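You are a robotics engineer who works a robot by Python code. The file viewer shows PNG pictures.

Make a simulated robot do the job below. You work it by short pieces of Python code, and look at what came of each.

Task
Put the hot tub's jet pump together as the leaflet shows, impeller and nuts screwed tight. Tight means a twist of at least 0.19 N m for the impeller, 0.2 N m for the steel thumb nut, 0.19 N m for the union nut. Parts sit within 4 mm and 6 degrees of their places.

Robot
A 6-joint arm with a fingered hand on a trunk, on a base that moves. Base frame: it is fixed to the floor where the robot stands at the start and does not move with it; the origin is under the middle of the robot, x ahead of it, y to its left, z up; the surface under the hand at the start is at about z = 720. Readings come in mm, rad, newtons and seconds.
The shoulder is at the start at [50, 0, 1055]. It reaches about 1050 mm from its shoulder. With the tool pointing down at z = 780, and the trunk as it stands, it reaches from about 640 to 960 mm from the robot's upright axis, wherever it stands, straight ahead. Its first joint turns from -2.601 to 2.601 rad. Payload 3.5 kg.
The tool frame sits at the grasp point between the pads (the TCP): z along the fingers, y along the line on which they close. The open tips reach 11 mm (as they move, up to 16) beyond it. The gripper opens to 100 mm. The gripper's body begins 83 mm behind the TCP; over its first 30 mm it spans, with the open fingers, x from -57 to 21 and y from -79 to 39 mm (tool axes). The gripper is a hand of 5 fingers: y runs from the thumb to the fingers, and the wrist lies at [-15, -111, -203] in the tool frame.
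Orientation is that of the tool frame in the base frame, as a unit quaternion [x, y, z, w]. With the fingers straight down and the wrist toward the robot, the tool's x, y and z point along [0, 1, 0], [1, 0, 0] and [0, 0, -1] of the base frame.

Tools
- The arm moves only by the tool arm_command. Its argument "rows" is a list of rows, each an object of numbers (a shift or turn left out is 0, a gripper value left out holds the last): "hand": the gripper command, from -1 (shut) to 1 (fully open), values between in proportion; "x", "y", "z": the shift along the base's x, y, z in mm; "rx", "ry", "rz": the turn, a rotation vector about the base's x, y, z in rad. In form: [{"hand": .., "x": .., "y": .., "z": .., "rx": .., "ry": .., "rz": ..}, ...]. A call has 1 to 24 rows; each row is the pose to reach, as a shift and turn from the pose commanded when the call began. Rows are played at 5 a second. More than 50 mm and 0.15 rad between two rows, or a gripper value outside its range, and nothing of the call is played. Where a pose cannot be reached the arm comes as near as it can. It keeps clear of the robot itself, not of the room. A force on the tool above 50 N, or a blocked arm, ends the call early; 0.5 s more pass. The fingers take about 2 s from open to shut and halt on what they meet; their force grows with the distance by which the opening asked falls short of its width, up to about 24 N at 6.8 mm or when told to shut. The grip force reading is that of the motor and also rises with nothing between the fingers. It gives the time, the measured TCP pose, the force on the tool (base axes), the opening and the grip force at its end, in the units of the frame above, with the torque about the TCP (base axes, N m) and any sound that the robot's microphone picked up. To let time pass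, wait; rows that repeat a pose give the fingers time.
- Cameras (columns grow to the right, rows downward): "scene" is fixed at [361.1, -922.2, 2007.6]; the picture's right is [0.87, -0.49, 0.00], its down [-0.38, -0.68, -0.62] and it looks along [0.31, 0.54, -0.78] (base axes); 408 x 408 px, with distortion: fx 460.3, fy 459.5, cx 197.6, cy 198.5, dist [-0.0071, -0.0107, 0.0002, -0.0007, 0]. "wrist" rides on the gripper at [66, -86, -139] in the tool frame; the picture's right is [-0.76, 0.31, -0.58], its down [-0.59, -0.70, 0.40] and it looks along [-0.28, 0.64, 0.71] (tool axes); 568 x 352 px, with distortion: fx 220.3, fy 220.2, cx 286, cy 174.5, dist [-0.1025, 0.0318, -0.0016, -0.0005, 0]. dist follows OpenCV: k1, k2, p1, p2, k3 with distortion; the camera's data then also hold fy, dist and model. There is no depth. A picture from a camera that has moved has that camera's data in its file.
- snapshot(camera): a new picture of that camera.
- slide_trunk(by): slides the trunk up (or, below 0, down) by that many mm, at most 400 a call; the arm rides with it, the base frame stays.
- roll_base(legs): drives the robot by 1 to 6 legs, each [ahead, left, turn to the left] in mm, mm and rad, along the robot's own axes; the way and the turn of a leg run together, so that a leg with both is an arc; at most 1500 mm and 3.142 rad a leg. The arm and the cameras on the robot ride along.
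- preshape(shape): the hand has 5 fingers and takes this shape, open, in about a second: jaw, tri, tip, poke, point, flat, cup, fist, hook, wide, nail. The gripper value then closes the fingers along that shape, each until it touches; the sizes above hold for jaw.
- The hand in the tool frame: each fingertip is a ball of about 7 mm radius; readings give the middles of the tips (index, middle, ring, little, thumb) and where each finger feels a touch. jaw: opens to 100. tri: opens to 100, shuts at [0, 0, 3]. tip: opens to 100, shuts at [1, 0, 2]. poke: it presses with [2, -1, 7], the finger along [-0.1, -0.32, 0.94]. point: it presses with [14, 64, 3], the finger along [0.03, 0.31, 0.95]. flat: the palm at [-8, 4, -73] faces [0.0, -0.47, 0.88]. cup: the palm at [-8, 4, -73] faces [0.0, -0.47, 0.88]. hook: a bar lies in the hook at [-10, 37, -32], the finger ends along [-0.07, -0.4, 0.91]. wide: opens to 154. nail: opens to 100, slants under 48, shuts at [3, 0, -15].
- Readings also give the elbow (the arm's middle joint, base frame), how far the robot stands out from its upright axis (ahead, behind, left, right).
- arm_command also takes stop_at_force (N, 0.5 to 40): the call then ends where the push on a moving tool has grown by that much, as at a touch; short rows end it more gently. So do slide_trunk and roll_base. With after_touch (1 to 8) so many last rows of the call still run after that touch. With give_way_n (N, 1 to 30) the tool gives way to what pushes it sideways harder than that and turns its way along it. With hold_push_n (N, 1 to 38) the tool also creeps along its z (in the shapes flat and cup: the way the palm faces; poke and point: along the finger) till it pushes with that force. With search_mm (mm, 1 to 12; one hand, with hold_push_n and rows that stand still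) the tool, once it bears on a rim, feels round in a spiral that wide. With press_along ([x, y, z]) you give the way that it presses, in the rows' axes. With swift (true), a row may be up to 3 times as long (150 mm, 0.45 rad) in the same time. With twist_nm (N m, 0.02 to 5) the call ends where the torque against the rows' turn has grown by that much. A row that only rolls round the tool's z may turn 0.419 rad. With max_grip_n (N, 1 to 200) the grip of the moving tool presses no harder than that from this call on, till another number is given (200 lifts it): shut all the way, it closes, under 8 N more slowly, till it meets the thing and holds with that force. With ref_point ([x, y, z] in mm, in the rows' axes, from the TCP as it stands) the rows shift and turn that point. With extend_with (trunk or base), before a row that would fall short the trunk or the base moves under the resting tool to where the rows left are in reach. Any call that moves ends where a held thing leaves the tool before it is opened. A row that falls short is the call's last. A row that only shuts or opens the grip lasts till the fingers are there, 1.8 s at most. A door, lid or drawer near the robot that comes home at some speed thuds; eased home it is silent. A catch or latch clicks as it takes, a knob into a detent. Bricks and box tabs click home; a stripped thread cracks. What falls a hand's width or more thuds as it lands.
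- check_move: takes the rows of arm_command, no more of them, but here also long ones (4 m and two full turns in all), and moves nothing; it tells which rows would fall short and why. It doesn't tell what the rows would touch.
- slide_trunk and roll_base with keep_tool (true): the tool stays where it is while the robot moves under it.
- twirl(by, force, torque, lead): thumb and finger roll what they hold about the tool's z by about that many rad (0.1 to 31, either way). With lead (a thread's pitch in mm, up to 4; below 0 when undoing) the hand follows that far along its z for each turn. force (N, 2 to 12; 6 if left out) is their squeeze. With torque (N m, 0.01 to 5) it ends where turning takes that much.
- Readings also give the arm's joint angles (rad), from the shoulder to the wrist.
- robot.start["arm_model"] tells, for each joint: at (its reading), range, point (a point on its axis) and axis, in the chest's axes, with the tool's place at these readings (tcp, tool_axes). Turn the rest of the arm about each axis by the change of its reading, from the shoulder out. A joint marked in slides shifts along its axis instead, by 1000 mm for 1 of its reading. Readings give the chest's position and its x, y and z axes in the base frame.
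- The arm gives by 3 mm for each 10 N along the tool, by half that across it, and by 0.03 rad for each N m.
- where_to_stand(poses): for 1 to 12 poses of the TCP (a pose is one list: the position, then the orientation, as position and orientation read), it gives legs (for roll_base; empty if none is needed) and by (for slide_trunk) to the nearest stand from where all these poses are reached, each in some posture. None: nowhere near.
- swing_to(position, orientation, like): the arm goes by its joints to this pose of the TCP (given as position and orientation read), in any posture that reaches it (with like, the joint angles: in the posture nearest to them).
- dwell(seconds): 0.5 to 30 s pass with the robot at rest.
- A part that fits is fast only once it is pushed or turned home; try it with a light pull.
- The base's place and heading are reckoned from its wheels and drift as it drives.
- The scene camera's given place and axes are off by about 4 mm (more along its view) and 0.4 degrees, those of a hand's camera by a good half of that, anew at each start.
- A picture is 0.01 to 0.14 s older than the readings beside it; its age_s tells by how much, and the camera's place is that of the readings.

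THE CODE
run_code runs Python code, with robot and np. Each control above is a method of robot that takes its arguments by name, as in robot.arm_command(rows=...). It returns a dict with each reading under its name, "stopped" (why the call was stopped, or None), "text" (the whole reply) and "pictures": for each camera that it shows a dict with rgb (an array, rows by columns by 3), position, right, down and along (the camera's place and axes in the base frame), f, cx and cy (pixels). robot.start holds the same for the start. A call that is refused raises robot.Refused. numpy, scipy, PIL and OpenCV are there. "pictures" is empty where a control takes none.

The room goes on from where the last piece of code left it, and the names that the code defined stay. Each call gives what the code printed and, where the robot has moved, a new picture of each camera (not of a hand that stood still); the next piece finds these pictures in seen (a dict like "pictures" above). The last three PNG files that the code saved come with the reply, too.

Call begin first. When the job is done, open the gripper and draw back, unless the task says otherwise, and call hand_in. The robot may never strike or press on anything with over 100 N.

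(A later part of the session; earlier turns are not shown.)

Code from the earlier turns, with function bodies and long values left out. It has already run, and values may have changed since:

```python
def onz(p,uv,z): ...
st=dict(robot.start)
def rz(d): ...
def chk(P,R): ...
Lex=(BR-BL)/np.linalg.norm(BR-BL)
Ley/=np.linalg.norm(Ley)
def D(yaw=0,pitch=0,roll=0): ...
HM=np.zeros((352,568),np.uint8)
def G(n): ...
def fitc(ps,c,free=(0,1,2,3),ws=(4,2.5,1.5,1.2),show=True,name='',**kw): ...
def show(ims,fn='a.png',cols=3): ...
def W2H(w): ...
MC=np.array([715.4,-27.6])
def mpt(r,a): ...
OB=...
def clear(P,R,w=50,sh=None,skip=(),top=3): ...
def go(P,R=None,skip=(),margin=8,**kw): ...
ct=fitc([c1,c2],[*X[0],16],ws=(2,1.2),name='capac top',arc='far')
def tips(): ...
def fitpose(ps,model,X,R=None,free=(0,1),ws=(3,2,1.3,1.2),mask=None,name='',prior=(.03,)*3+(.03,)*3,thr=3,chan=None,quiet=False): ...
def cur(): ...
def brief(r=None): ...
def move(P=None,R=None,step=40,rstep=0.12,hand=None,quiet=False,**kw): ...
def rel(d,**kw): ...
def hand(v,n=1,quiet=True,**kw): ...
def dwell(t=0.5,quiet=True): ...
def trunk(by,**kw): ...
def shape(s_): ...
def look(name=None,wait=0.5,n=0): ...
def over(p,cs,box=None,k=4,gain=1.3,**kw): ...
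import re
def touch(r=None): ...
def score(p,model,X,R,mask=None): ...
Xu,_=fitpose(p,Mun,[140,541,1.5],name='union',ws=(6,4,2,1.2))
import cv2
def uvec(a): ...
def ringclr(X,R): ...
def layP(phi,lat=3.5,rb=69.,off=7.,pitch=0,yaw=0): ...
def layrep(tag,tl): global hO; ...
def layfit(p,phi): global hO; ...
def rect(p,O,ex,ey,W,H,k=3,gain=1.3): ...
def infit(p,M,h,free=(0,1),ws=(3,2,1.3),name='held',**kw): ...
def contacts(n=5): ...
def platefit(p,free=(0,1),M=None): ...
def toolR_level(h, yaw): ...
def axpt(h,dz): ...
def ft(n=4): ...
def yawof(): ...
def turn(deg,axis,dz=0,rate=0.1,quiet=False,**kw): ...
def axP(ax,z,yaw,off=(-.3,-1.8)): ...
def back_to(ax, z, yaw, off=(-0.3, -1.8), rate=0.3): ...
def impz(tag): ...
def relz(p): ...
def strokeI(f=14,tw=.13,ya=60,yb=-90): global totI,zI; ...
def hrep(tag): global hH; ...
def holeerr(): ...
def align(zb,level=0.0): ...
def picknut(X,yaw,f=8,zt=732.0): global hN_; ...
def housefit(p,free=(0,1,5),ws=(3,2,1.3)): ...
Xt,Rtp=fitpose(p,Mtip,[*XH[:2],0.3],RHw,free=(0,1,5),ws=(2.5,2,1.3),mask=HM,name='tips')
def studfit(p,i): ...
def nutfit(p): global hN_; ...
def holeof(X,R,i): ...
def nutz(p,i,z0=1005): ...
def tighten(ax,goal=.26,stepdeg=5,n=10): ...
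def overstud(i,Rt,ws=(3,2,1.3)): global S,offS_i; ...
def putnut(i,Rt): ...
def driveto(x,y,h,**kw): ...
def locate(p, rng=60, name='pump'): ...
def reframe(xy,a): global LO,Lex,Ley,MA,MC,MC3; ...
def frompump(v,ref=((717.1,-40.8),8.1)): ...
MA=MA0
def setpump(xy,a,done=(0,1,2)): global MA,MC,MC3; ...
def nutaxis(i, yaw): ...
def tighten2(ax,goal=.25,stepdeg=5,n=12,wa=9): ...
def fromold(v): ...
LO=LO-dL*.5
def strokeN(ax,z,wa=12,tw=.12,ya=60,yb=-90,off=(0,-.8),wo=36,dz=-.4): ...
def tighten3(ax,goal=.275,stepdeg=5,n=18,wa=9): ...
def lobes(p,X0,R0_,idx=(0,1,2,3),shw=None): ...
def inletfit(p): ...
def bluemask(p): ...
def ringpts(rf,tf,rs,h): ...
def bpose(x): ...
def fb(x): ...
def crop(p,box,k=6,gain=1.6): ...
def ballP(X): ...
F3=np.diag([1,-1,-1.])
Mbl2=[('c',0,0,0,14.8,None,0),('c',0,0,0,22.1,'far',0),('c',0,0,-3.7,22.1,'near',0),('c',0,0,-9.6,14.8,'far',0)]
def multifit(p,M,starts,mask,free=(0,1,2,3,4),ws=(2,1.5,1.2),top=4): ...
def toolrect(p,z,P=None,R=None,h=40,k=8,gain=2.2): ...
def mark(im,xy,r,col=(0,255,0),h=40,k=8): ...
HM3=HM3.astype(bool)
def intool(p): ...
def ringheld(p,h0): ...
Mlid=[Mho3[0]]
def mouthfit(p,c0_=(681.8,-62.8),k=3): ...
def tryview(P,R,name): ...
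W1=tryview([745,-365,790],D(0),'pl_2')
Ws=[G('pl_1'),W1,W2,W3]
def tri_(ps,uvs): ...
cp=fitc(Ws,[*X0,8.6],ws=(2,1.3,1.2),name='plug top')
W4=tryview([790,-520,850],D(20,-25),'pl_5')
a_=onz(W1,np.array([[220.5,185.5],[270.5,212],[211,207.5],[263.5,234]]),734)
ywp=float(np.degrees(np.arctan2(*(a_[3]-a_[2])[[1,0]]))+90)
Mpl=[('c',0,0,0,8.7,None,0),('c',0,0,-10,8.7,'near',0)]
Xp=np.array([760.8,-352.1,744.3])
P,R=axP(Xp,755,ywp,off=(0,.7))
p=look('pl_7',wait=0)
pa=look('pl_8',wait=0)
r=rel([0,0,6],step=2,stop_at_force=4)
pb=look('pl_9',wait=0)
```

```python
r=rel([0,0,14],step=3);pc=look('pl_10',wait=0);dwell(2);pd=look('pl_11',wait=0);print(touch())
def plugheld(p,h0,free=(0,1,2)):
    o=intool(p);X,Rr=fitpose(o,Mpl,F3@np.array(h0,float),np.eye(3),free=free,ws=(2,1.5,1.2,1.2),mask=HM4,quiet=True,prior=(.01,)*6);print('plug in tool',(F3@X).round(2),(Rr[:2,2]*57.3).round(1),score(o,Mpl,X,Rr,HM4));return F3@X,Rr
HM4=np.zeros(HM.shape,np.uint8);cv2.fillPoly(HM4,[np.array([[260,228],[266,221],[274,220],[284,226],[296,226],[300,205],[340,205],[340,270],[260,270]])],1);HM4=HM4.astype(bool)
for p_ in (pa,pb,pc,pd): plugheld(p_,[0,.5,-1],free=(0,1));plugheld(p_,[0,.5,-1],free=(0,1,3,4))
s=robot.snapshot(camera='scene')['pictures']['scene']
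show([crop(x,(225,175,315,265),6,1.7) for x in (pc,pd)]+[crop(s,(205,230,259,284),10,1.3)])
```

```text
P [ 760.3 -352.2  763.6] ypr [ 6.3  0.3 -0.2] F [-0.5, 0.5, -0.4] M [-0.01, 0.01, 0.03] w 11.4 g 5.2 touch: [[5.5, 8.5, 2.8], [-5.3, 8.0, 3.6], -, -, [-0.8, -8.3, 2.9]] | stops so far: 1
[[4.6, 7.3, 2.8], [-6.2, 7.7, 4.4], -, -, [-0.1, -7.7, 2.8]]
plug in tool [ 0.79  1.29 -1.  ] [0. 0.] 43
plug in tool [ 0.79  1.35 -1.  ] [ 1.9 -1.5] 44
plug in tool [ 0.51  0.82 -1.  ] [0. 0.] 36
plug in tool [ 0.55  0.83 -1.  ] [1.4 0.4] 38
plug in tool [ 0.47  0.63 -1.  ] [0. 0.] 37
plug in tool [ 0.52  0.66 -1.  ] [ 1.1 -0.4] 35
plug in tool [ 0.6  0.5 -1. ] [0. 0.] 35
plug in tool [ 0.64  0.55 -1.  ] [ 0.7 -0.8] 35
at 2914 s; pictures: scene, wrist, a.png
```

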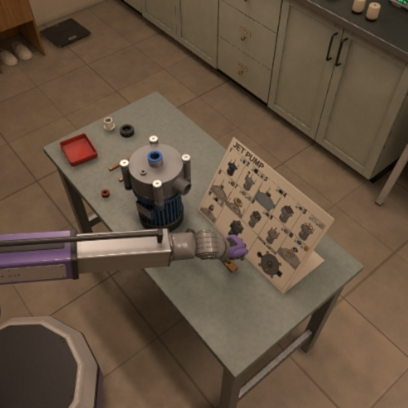

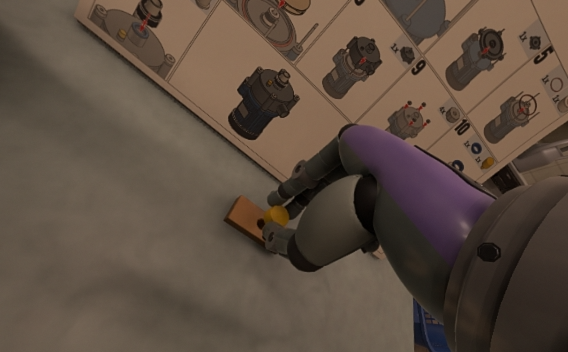

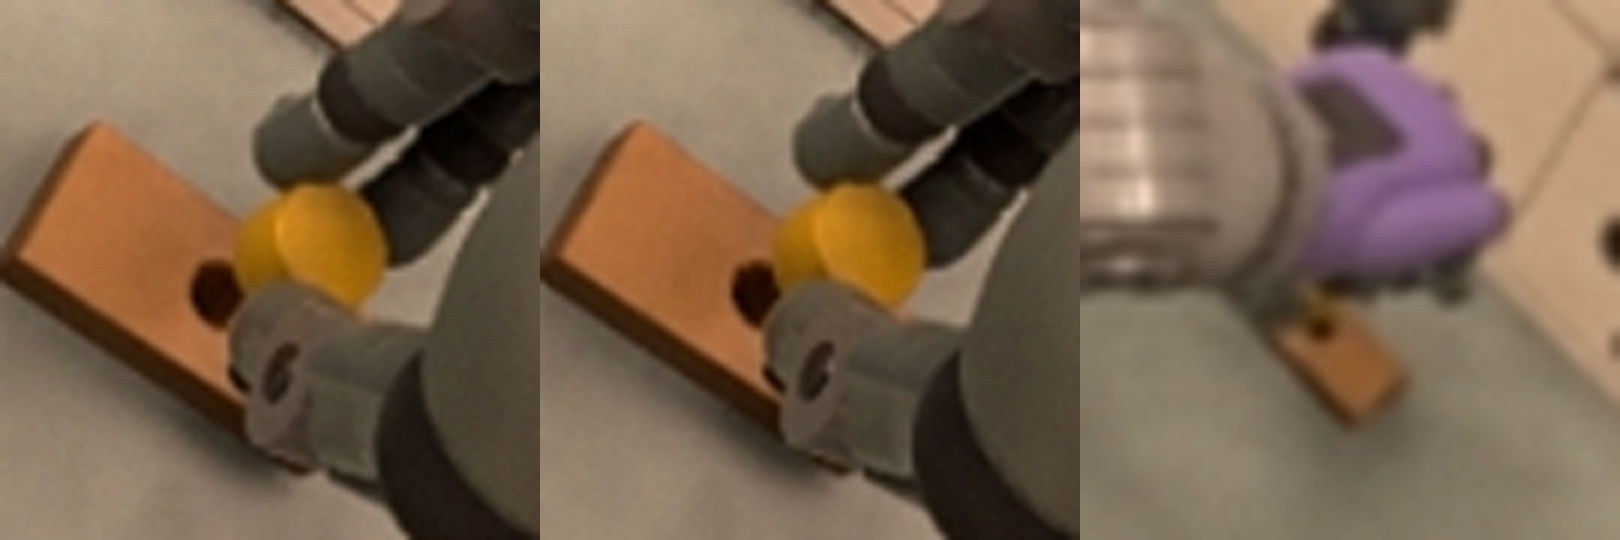

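```python
BS=np.array(mpt(55.2,180))[:2];Rp=D(-55)
go([720,-335,900],D(0),quiet=True,step=35)
go([670,-260,1065],D(-15),quiet=True,step=35)
go([BS[0]+8,BS[1]-14,1050],Rp,quiet=True,step=30)
go([BS[0]+6,BS[1]-12,1030],Rp,quiet=True,step=10,skip=('motor',),margin=3);print(touch())
p=look('pl_12');hp,_=plugheld(p,[0.5,.5,-1],free=(0,1))
Mbo=[('c',0,0,0,4.65,None,1),('c',0,0,0,9.05,None,0)]
ym=cv2.dilate(((p['rgb'][...,0].astype(float)-p['rgb'][...,2])/(p['rgb'].sum(2)/3+10)>.9).astype(np.uint8),np.ones((3,3),np.uint8))>0
Xbo,_=fitpose(p,Mbo,[*BS,1002.3],free=(0,1),ws=(3,2,1.3),mask=HM4|ym|HM3,name='boss');lid=fitpose(p,Mlid,[*MC,992.3],rz(MA),free=(0,1,2),ws=(3,2,1.3),mask=HM,name='lid')[0];print(BS)
show([over(p,[(*Xbo,4.65),(*Xbo,9.05)],size=700,pad=30,gain=1.6)])
```

```text
[[4.7, 8.6, 2.8], [-5.7, 8.3, 4.4], -, -, [0.2, -7.5, 2.9]]
plug in tool [ 1.01  0.78 -1.  ] [0. 0.] 43
boss X [ 629.21  -78.46 1002.3 ] axis [0. 0.] yaw 0.0 n [47] med 0.18
lid X [681.24 -62.01 992.1 ] axis [0. 0.] yaw 17.9 n [141] med 0.15
[628.57 -79.47]
at 2921 s; pictures: scene, wrist, a.png
```

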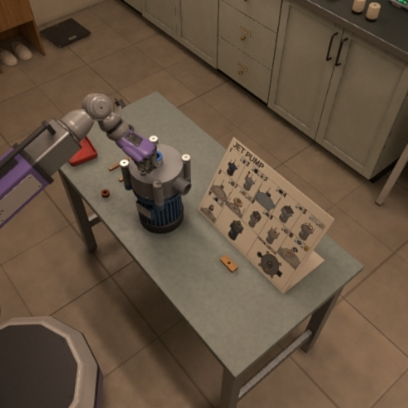

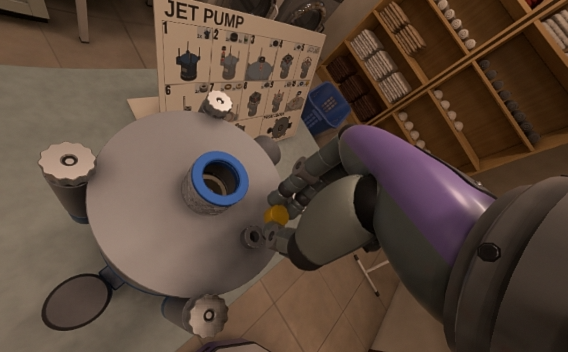

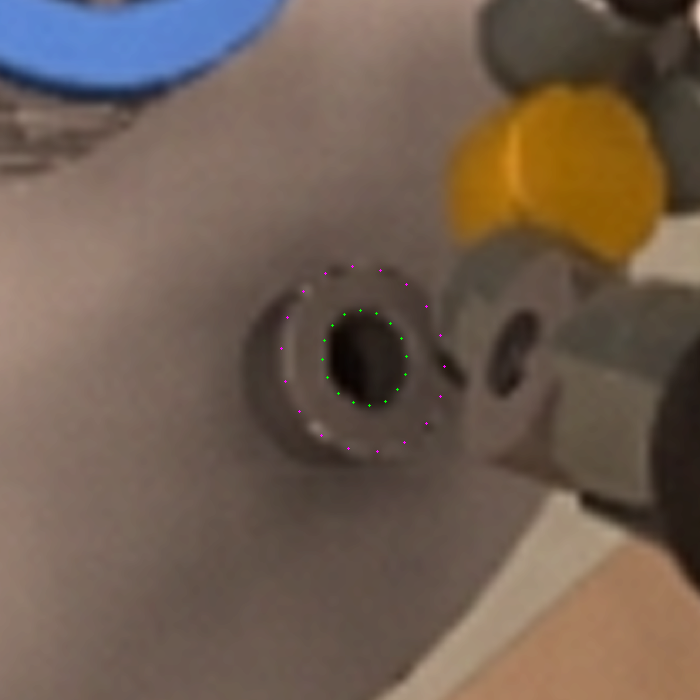

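```python
BS=np.array([629.1,-78.6]);offp=(-.1,1.2)
P,R=axP(BS,1026,-55,off=offp);move(P,R,step=5,quiet=True)
P[2]=1022;move(P,R,step=2,stop_at_force=2)
ims=[]
for z in (1019,1016.5,1014,1012.5):
    P[2]=z;r=move(P,R,step=1,stop_at_force=2,quiet=True);a=ft(1);p=look(f'pl_z{z}',wait=0);print(cur()[0],touch());h_,_=plugheld(p,[.7,.6,-1],free=(0,1));ims.append(crop(p,(240,185,310,255),5,1.7))
    if r['stopped'] or a[2]>1 or np.linalg.norm(h_[:2]-[.8,.6])>1.2: break
show(ims,cols=4)
```

```text
P [ 628.5  -77.6 1021.9] ypr [-55.  -0.   0.] F [-0.6, -0.1, -0.4] M [0.01, -0.02, -0.01] w 11.1 g 5.3 touch: [[5.1, 9.8, 3.5], [-5.8, 7.6, 3.9], -, -, [-1.3, -7.0, 3.3]] | stops so far: 1
F [ 0.1  -0.49 -0.01] M [-0.01  0.    0.02]
[ 628.44  -77.9  1019.12] [[7.3, 8.8, 2.9], [-5.4, 7.4, 9.2], -, -, [-0.5, -5.9, 1.7]]
plug in tool [ 1.18  1.03 -1.  ] [0. 0.] 29
F [-0.54 -0.2   0.34] M [ 0.01  0.03 -0.03]
[ 628.53  -77.63 1016.64] [[6.6, 9.4, 2.5], [-5.0, 8.7, 6.0], -, -, [0.1, -5.6, 2.0]]
plug in tool [ 0.9   0.89 -1.  ] [0. 0.] 25
F [-0.09 -0.03  0.04] M [ 0.01  0.   -0.03]
[ 628.49  -77.56 1013.98] 
plug in tool [ 1.32 -0.48 -1.  ] [0. 0.] 26
F [-0.27 -0.46  0.76] M [ 0.01 -0.01  0.03]
[ 628.68  -77.62 1012.89] [-, [-6.1, 7.6, 3.5], -, -, -]
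plug in tool [ 1.15  0.55 -1.  ] [0. 0.] 32
at 2930 s; pictures: scene, wrist, a.png
```

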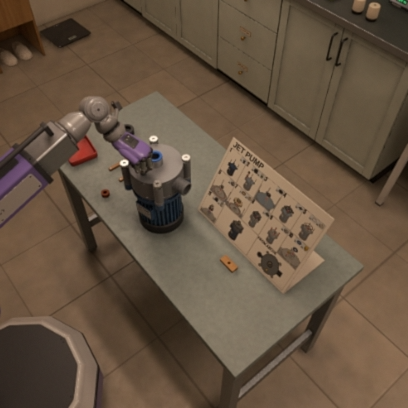

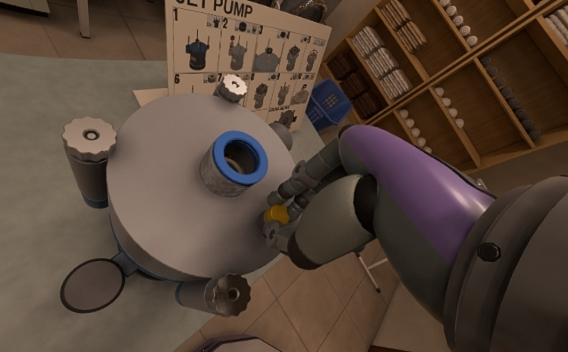

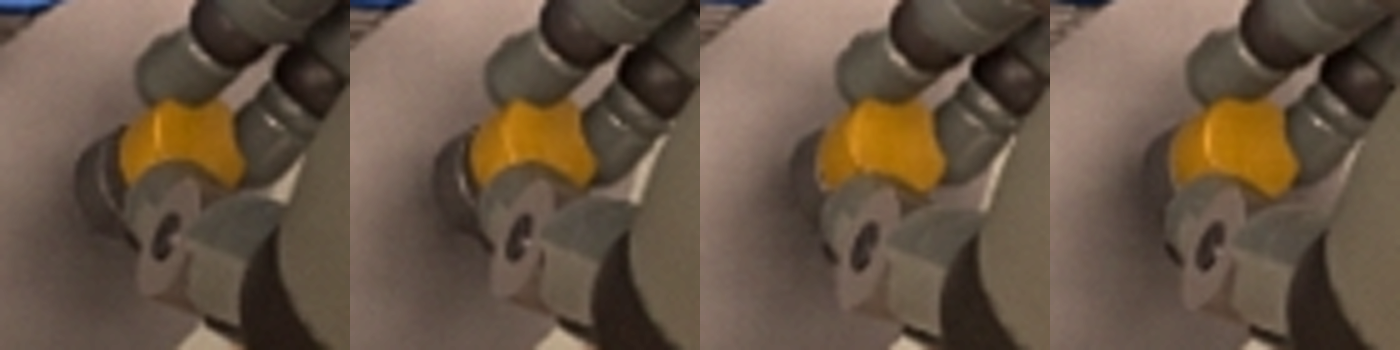

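```python
hand(W2H(26),4,max_grip_n=200,quiet=False);p0=look('pl_13')
rel([0,0,20],step=5,quiet=True);hand(W2H(50),2)
V4=[]
for P,R in (([BS[0]+15,BS[1]-25,1050],D(-55)),([BS[0]+25,BS[1]-35,1055],D(0)),([BS[0]+45,BS[1]-40,1055],D(20,-25))):
    go(P,R,quiet=True,margin=4);V4.append(look(f'pls_{len(V4)}'))
Xq,Rq=fitpose(V4,Mpl,[*BS,1012.5],free=(0,1,2,3,4),ws=(3,2,1.3),mask=HM3,name='plug',prior=(.01,)*6)
show([crop(p0,(240,185,310,255),7,1.7)]+[over(v,[(*Xq,8.7),(*BS,1002.3,9.05)],size=490,pad=18,gain=1.7) for v in V4],cols=2)
```

```text
P [ 628.8  -77.6 1013. ] ypr [-55.1  -0.   -0. ] F [-0.3, -0.1, 0.3] M [0.01, 0.01, 0.01] w 24.2 g 0.2 mean force: [-0.14, -0.1, 0.11] | stops so far: 1
plug X [ 630.24  -79.72 1013.81] axis [-1.1 -0.6] yaw -0.01 n [62, 56, 60] med 0.17
at 2940 s; pictures: scene, wrist, a.png
```

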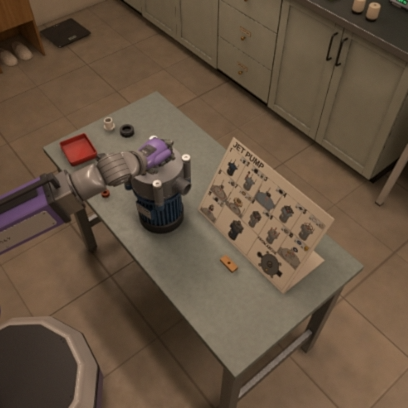

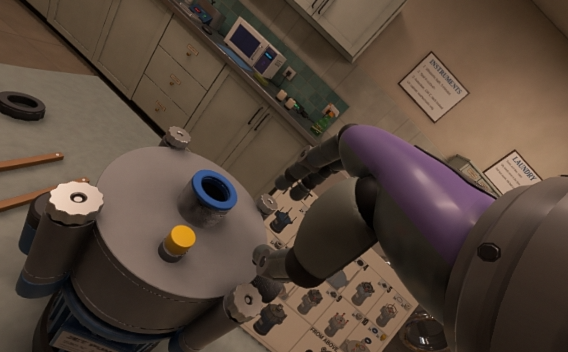

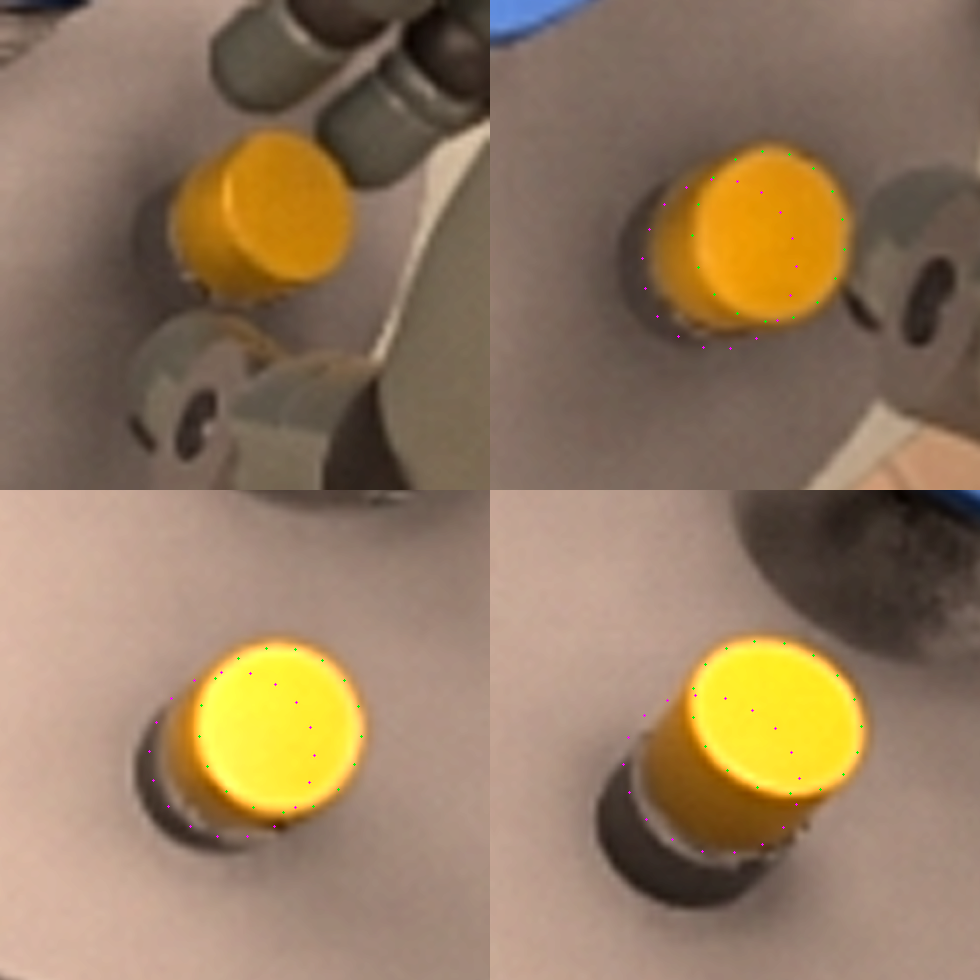

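```python
Rk=D(-25);BS=np.array([629.8,-79.4])
go([BS[0],BS[1],1065],Rk,quiet=True)
shape('poke');b=np.mean([dwell(.5)['fingertips'][0] for _ in range(1)],0);print(b)
b=np.array([2.8,6,1.2])*.5+b*.5
move(ballP([*BS,1027]),Rk,step=10,quiet=True)
p=look('plp0');im0=over(p,[(*BS,1013.8,8.7)],size=500,pad=25,gain=1.7,pts=[tips()[0]])
r=move(ballP([*BS,1016]),Rk,step=1,stop_at_force=2);print(r['text'][-200:])
log=[]
for k in range(10):
    r=dwell(.5);a=r['mean force'];log.append((round(cur()[0][2],1),r['position'][2],a,r.get('sound')))
    if a[2]>11: break
    r=rel([0,0,-.8],step=.8,quiet=True)
    if 'sound' in r['text'] or 'heard' in r['text']: print(r['text'])
for l in log: print(l)
p=look('plp1',wait=0);show([im0,over(p,[(*BS,1013.8,8.7)],size=500,pad=25,gain=1.7)])
```

```text
[2.7 2.4 1. ]
P [ 625.1  -80.2 1021.4] ypr [-25.3   0.    0. ] F [-0.3, -0.1, 1.0] M [0.0, -0.03, -0.05] w 0.1 g 0.1 touch: [[4.8, 4.2, 7.7], -, -, -, -] | heard: snap | stops so far: 1 | stopped in row 9: force
 [0.0006, 0.0008, 1.0]]
heard: snap
stops so far: 1
stopped in row 9: the force on the tool changed by as much as was asked; the commanded pose now lies on the row's line, as far along as the tool got
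(np.float64(1021.4), 1021.3, [0.02, -0.11, 0.15], None)
(np.float64(1020.9), 1021.2, [0.4, -0.47, 1.74], None)
(np.float64(1020.3), 1021.1, [0.56, -0.02, 4.39], None)
(np.float64(1019.8), 1021.0, [0.86, -0.14, 7.2], None)
(np.float64(1019.5), 1021.1, [0.4, 0.29, 6.8], None)
(np.float64(1019.3), 1021.0, [1.26, 0.0, 9.5], None)
(np.float64(1020.8), 1021.0, [1.05, -0.27, 11.84], None)
at 2955 s; pictures: scene, wrist, a.png
```

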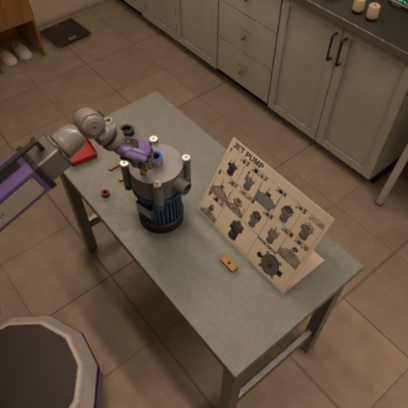

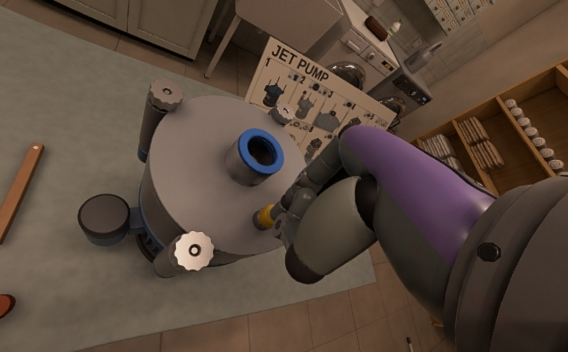

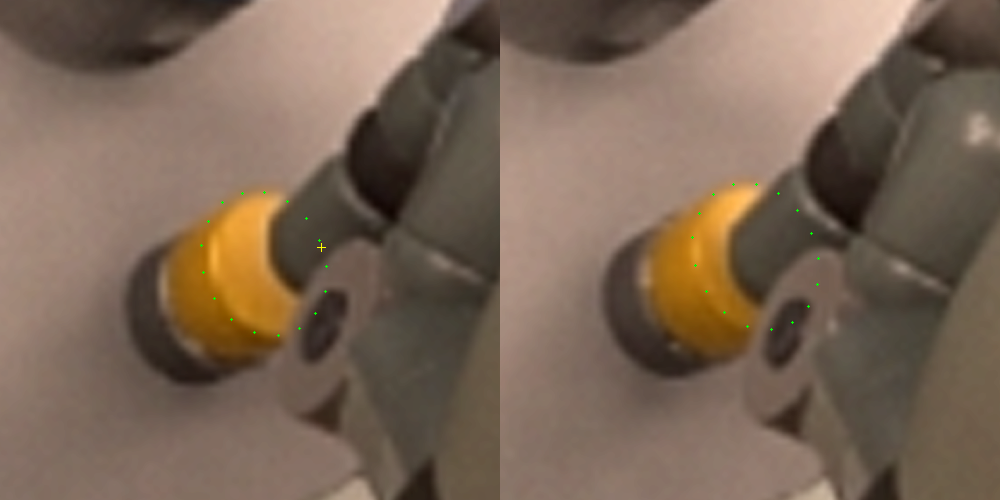

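```python
rel([0,0,8],step=3,quiet=True);rel([0,0,35],step=12,quiet=True)
AXi=np.array([681.2,-62.6]);b=np.array([2.8,4.2,1.1])
def press(xy,ztop,fmax=8):
    move(ballP([*xy,ztop+16]),Rk,step=12,quiet=True)
    r=move(ballP([*xy,ztop+3]),Rk,step=1,stop_at_force=2);log=[]
    for k in range(8):
        r=dwell(.5);a=r['mean force'];log.append((r['position'][2],a[2]))
        if a[2]>fmax: break
        r=rel([0,0,-1],step=1,quiet=True)
        if 'heard' in r['text']: print('HEARD',re.findall('heard: (.*)',r['text']))
    print(log,touch());rel([0,0,6],step=3,quiet=True);rel([0,0,12],step=6,quiet=True)
move(ballP([*(AXi+19*uvec(MA+180)[:2]),1060]),Rk,quiet=True)
press(AXi+19*uvec(MA+180)[:2],1024.3)
press(AXi+19*uvec(MA)[:2],1024.3)
go([MC[0]-10,MC[1]-50,1075],D(MA),quiet=True);p=look('bl_after')
Xs,Rs=fitpose(p,Mbl2[:3],[681.5,-62.5,1024.3],np.eye(3),free=(0,1),ws=(3,2,1.3,1.2),mask=HM3,name='ring')
show([crop(p,(140,130,300,290),5,1.5)])
```

```text
P [ 658.2  -69.1 1031.4] ypr [-24.7   0.1   0.1] F [0.5, 0.1, 0.4] M [-0.03, -0.01, -0.01] w 0.1 g 0.1 touch: [[5.3, 4.6, 8.8], -, -, -, -] | stops so far: 1 | stopped in row 13: force
[(1031.4, 0.15), (1031.3, 1.51), (1031.1, 4.46), (1031.1, 6.61), (1031.1, 8.86)] [[5.9, 4.0, 7.8], -, -, -, -]
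P [ 693.8  -57.7 1032.4] ypr [-25.2   0.2  -0.1] F [-0.3, 0.4, 0.8] M [-0.01, 0.01, -0.03] w 0.1 g 0.0 touch: [[5.7, 5.2, 8.1], -, -, -, -] | stops so far: 1 | stopped in row 10: force
[(1032.4, 0.33), (1032.2, 1.63), (1032.1, 4.21), (1032.0, 6.72), (1031.9, 9.01)] [[5.2, 5.1, 8.3], -, -, -, -]
ring X [ 680.65  -63.57 1024.3 ] axis [0. 0.] yaw 0.0 n [139] med 0.14
at 2980 s; pictures: scene, wrist, a.png
```

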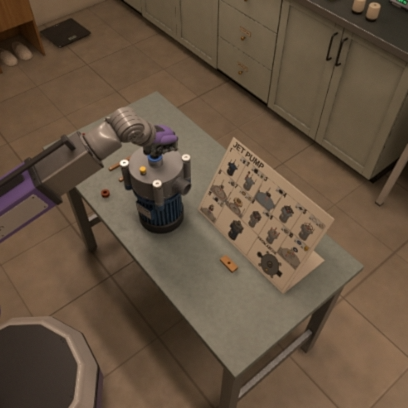

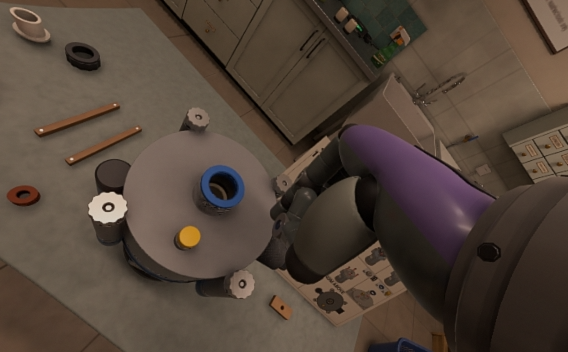

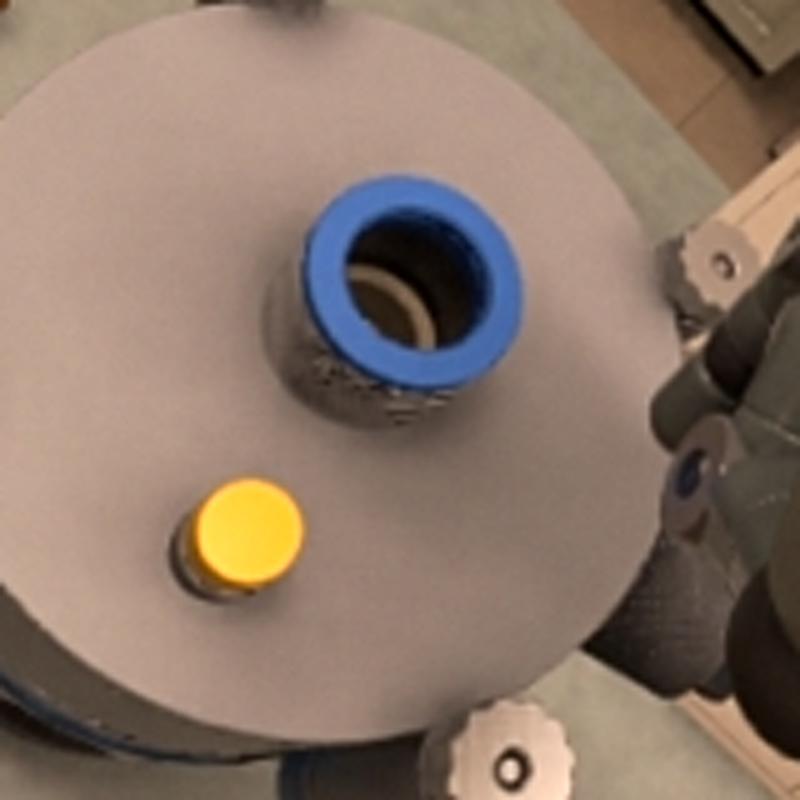

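```python
OB['plug']=(*BS,990,1014,9.5)
ims=[]
for nm in ('pl_3','pl_2'):
    q_=G(nm);ims.append(rect(q_,LO+Lex*(-15)+Ley*190,Lex,Ley,130,125,k=6,gain=1.6))
show(ims,cols=2)
shape('tri');hand(W2H(58),3,max_grip_n=200)
for nm,xy in (('tail',(727,448)),('union',(777,370))):
    for yw in (20,35,50):
        P=[*xy,745];print(nm,yw,clear(P,D(yw),58,skip=(nm,)),chk(P,D(yw))['text'].split('\n')[0][:250])
```

```text
tail 20 ([(28, 'table', 'hand'), (34, 'tray', 'hand'), (42, 'union', 'hand')], 'L', 805, 'wr', 46) every row is in reach
tail 35 ([(28, 'table', 'hand'), (34, 'tray', 'hand'), (46, 'union', 'hand')], 'L', 803, 'wr', 44) every row is in reach
tail 50 ([(28, 'table', 'hand'), (38, 'tray', 'hand'), (45, 'union', 'hand')], 'L', 810, 'wr', 45) every row is in reach
union 20 ([(28, 'table', 'hand'), (57, 'tail', 'hand'), (68, 'tray', 'hand')], 'L', 799, 'wr', 45) every row is in reach
union 35 ([(28, 'table', 'hand'), (59, 'tail', 'hand'), (75, 'tray', 'hand')], 'L', 800, 'wr', 44) every row is in reach
union 50 ([(28, 'table', 'hand'), (49, 'tail', 'hand'), (85, 'tray', 'hand')], 'L', 810, 'wr', 47) every row is in reach
at 2983 s; pictures: scene, wrist, a.png
```

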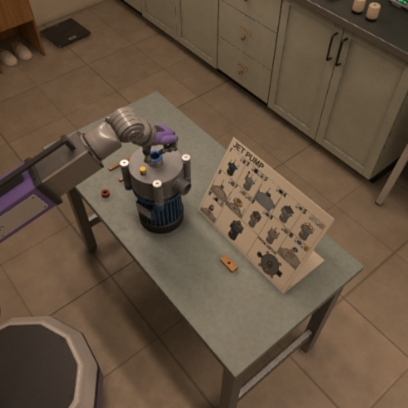

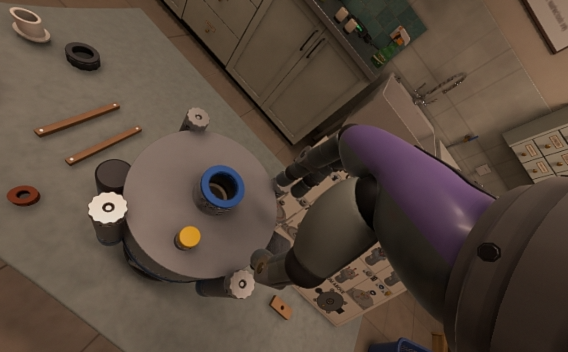

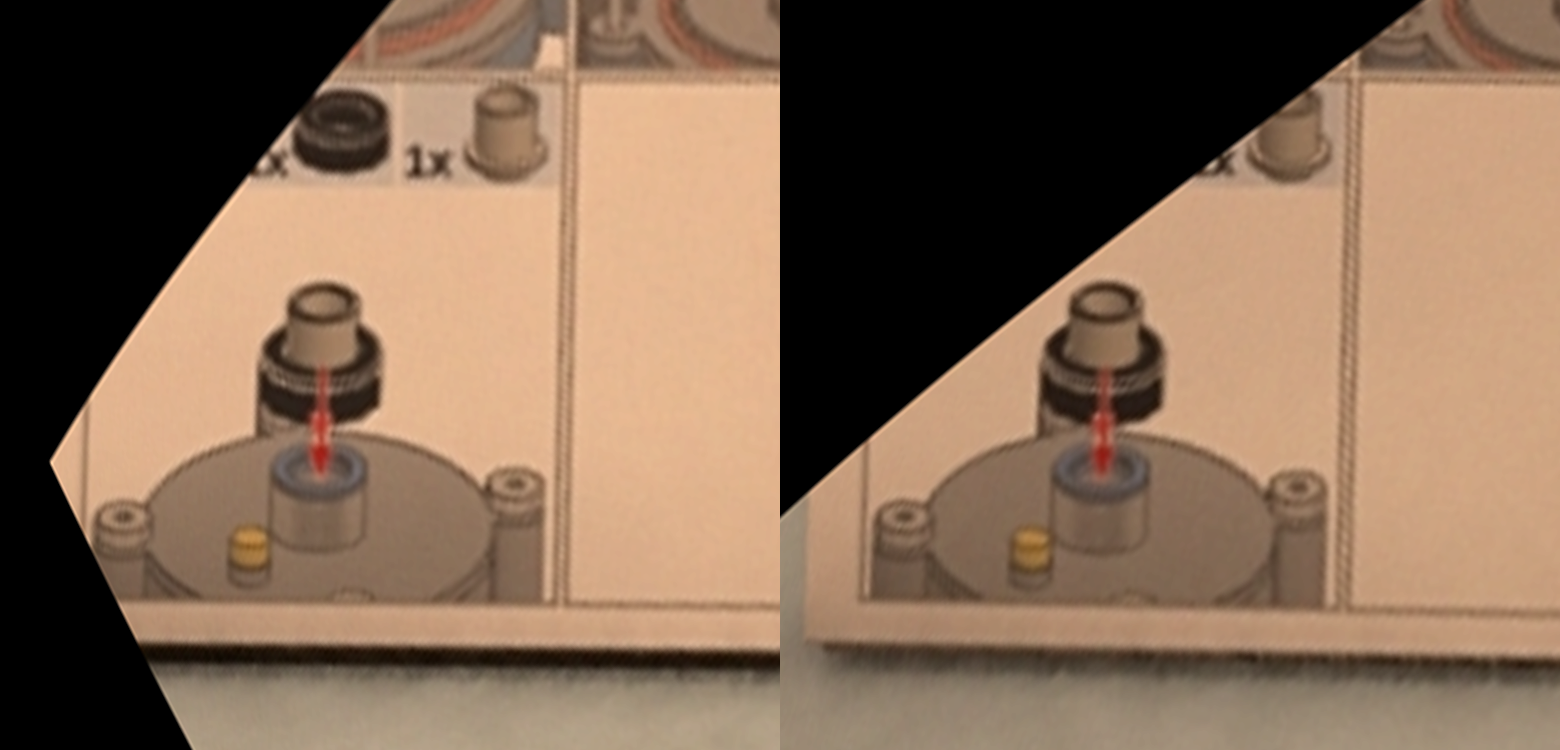

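```python
go([670,60,1130],D(25),quiet=True)
go([690,300,1080],D(30),quiet=True)
trunk(-70)
T1=tryview([715,380,860],D(35),'tl_1')
T2=tryview([735,405,800],D(35),'tl_2')
T3=tryview([760,330,790],D(35,-25),'tl_3')
show([np.clip(w['rgb']*1.3,0,255).astype(np.uint8) for w in (T1,T2,T3)],cols=2)
```

```text
P [ 689.9  302.  1009.7] ypr [30.3 -0.4 -0. ] F [0.2, -0.9, -0.1] M [0.01, 0.03, -0.03] w 59.9 g 0.0 stops so far: 1
chest [-30.8, -109.0, 1009.5]
([(112, 'tail', 'hand'), (118, 'union', 'hand'), (124, 'tray', 'hand')], 'L', 743, 'wr', 57) every row is in reach
([(52, 'tail', 'hand'), (61, 'union', 'hand'), (74, 'tray', 'hand')], 'L', 771, 'wr', 52) every row is in reach
([(55, 'table', 'hand'), (59, 'union', 'hand'), (80, 'tray', 'hand')], 'L', 683, 'wr', 22) every row is in reach
at 2993 s; pictures: scene, wrist, a.png
```

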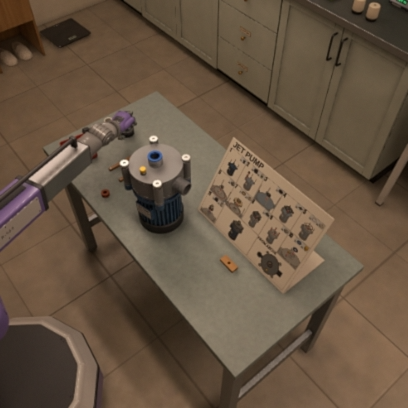

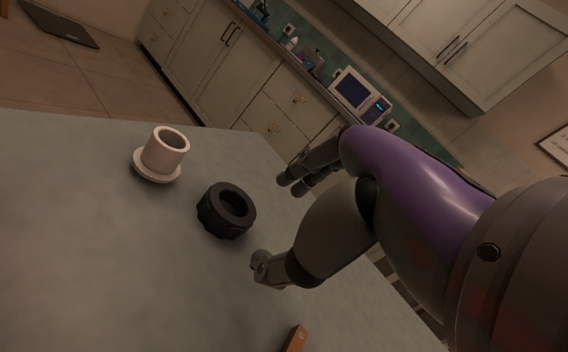

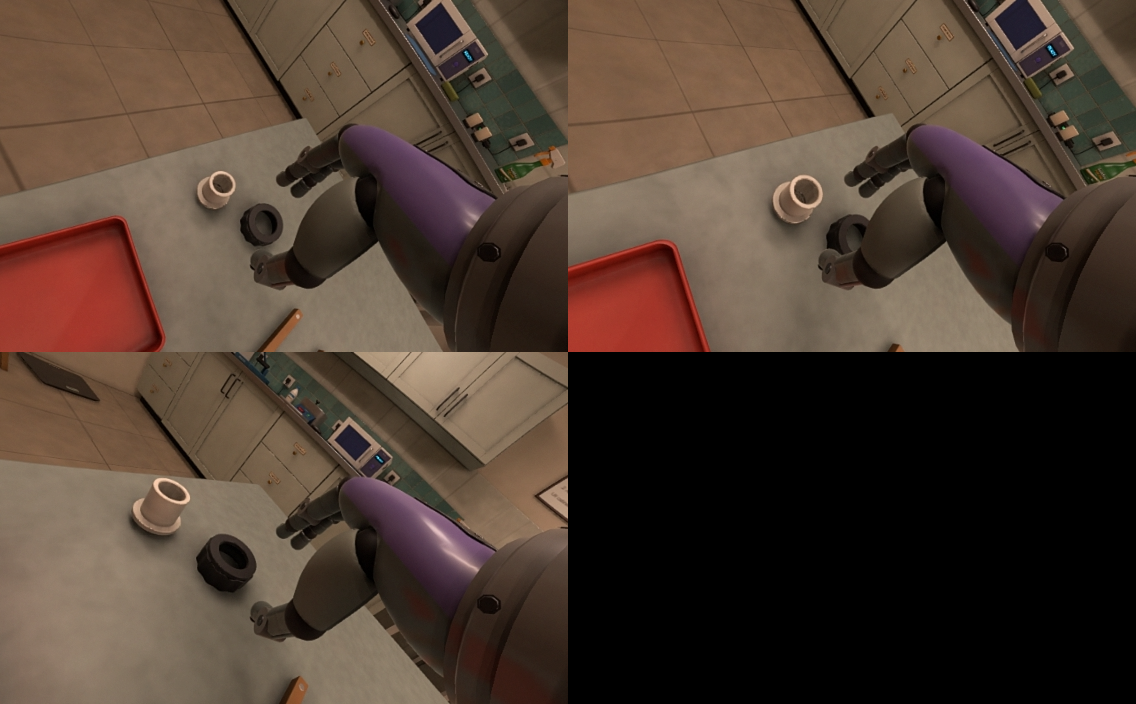

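```python
T4=tryview([775,375,790],D(35,-50),'tl_4') if clear([775,375,790],D(35,-50),58)[0][0][0]>12 else None
print(clear([775,375,790],D(35,-50),58))
Ts=[T1,T2,T3]
Xt=tri_(Ts,[(223,183),(238,189.5),(171.5,139.5)]);Xu=tri_([T1,T3],[(263.5,222),(232.5,201.5)]);print(Xt,Xu)
ct=fitc(Ts,[*Xt,13.3],ws=(2.5,1.5,1.2),name='tail in',mask=HM3)
cto=fitc(Ts,[*ct[:3],17],free=(0,1,3),ws=(1.5,1.2),name='tail out',mask=HM3,arc='far')
cu=fitc([T1,T3],[*Xu,18.3],ws=(2.5,1.5,1.2),name='union in',mask=HM3)
ims=[over(w,[ct,cto,(ct[0],ct[1],725,23)],size=400,pad=10,gain=1.3) for w in Ts]+[over(w,[cu,(*cu[:3],27.5)],size=400,pad=10,gain=2.8) for w in (T1,T3)]
if T4: ims.append(over(T4,[ct,(ct[0],ct[1],720,23)],size=400,pad=10,gain=1.3))
show(ims,cols=3)
```

```text
([(13, 'union', 'hand'), (36, 'table', 'hand'), (47, 'tray', 'hand')], 'L', 695, 'wr', 12) would fall short: row 3 (row 3: the arm can't take that pose from this posture; short by 4.0 mm and 0.035 rad; another p
Traceback (most recent call last):
  File "code297", line 1, in <module>
    T4=tryview([775,375,790],D(35,-50),'tl_4') if clear([775,375,790],D(35,-50),58)[0][0][0]>12 else None
       ~~~~~~~^^^^^^^^^^^^^^^^^^^^^^^^^^^^^^^^
  File "code284", line 3, in tryview
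    go(P,R,quiet=True);return look(name)
    ~~^^^^^^^^^^^^^^^^
  File "code18", line 14, in go
    if not t.startswith('every row is in reach'): raise Exception('reach: '+t[:400])
                                                  ^^^^^^^^^^^^^^^^^^^^^^^^^^^^^^^^^^
Exception: reach: would fall short: row 3 (row 3: the arm can't take that pose from this posture; short by 4.0 mm and 0.035 rad; another posture of the arm reaches the last pose; with extend_with the robot looks for a place from which the rows are in reach)
fingertips at the last pose, as now bent (base frame): [[791.0, 398.0, 815.0], [801.0, 383.0, 815.0], [754.0, 331.0, 803.0], [755.0, 320.0, 809.0], [757.0, 363.
at 2993 s; pictures: scene, wrist
```

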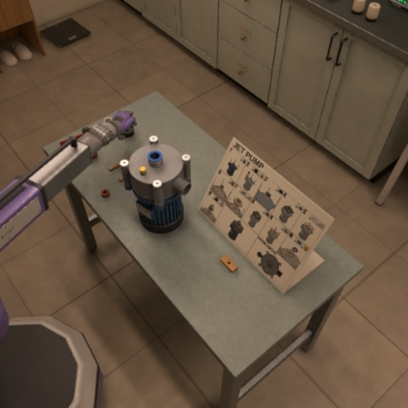

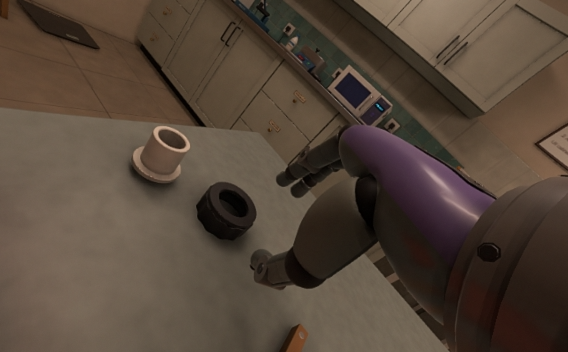

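```python
Ts=[T1,T2,T3]
Xt=tri_(Ts,[(223,183),(238,189.5),(171.5,139.5)]);Xu=tri_([T1,T3],[(263.5,222),(232.5,201.5)]);print(Xt,Xu)
ct=fitc(Ts,[*Xt,13.3],ws=(2.5,1.5,1.2),name='tail in',mask=HM3)
cto=fitc(Ts,[*ct[:3],17],free=(0,1,3),ws=(1.5,1.2),name='tail out',mask=HM3,arc='far')
cu=fitc([T1,T3],[*Xu,18.3],ws=(2.5,1.5,1.2),name='union in',mask=HM3)
ims=[over(w,[ct,cto,(ct[0],ct[1],725,23)],size=500,pad=10,gain=1.3) for w in Ts]+[over(w,[cu,(*cu[:3],27.5)],size=500,pad=10,gain=2.8) for w in (T1,T3)]
show(ims,cols=3)
```

```text
[735.23 443.2  761.13] [776.65 377.01 745.02]
tail in [733.54 441.45 763.89  12.6 ] n [30, 52, 49] med 0.14
tail out [733.74 441.53 763.89  16.57] n [18, 34, 32] med 0.14
union in [779.66 375.   745.04  17.38] n [33, 58] med 0.18
at 2993 s; pictures: a.png
```

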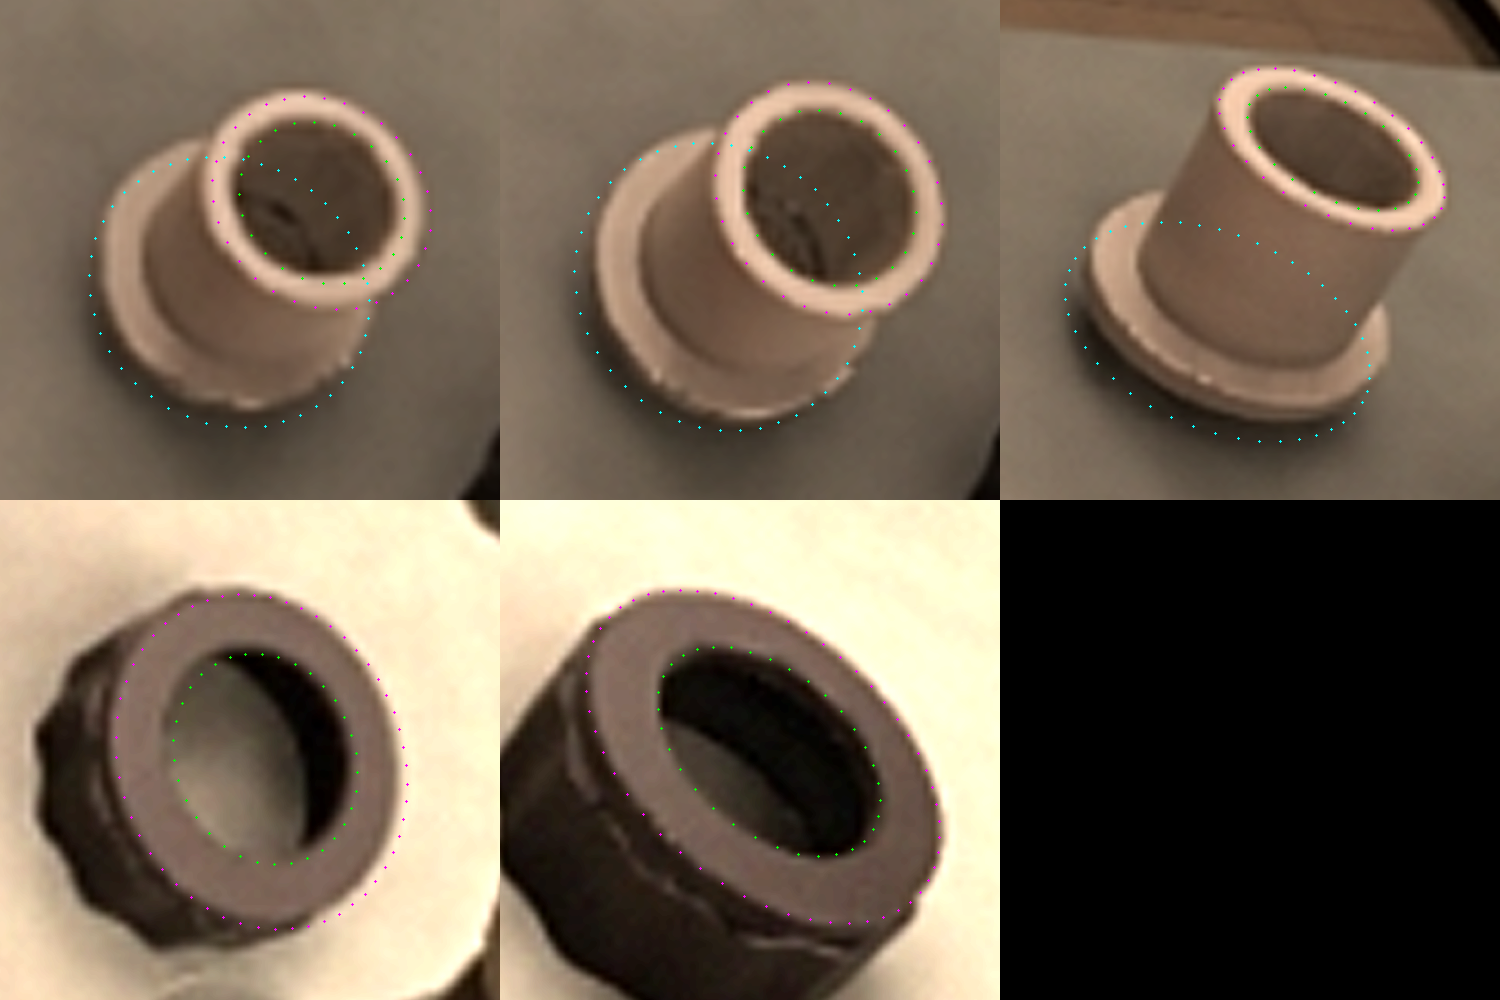

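```python
OB['tail']=(733.6,441.5,720,764,23);OB['union']=(778.5,375.5,720,745,30)
go([750,350,815],D(35,-15),quiet=True)
T4=tryview([760,385,800],D(20,-35),'tl_4')
T5=tryview([755,395,800],D(60,-20),'tl_5')
T6=tryview([735,420,805],D(50,0),'tl_6')
Ts=[T2,T3,T4,T5,T6]
ct=fitc(Ts,ct,ws=(2.5,1.5,1.2),name='tail in',mask=HM3)
cto=fitc(Ts,[*ct[:3],17],free=(0,1,3),ws=(1.5,1.2),name='tail out',mask=HM3,arc='far')
cf=fitc(Ts,[ct[0],ct[1],730,22.5],free=(2,3),ws=(2,1.2),name='flange top',mask=HM3,arc='near')
cj=fitc(Ts,[ct[0],ct[1],730,cto[3]],free=(2,),ws=(2,1.2),name='tube foot',mask=HM3,arc='near',pol=1)
ims=[over(w,[ct,cto,cf,cj],size=500,pad=10,gain=1.3) for w in Ts]
show(ims,cols=3)
```

```text
([(42, 'union', 'hand'), (45, 'tail', 'hand'), (55, 'tray', 'hand')], 'L', 696, 'wr', 19) every row is in reach
([(48, 'union', 'hand'), (52, 'tail', 'hand'), (69, 'table', 'hand')], 'L', 750, 'wr', 42) every row is in reach
([(44, 'tail', 'hand'), (73, 'union', 'hand'), (83, 'tray', 'hand')], 'L', 788, 'wr', 55) every row is in reach
tail in [733.23 441.37 764.18  12.63] n [52, 49, 59, 47, 51] med 0.22
tail out [733.52 441.49 764.18  16.48] n [34, 32, 39, 31, 34] med 0.23
flange top [733.23 441.37 727.8   20.88] n [27, 31, 40, 28, 31] med 0.38
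tube foot [733.23 441.37 733.92  16.48] n [23, 29, 30, 28, 21] med 0.26
at 3000 s; pictures: scene, wrist, a.png
```

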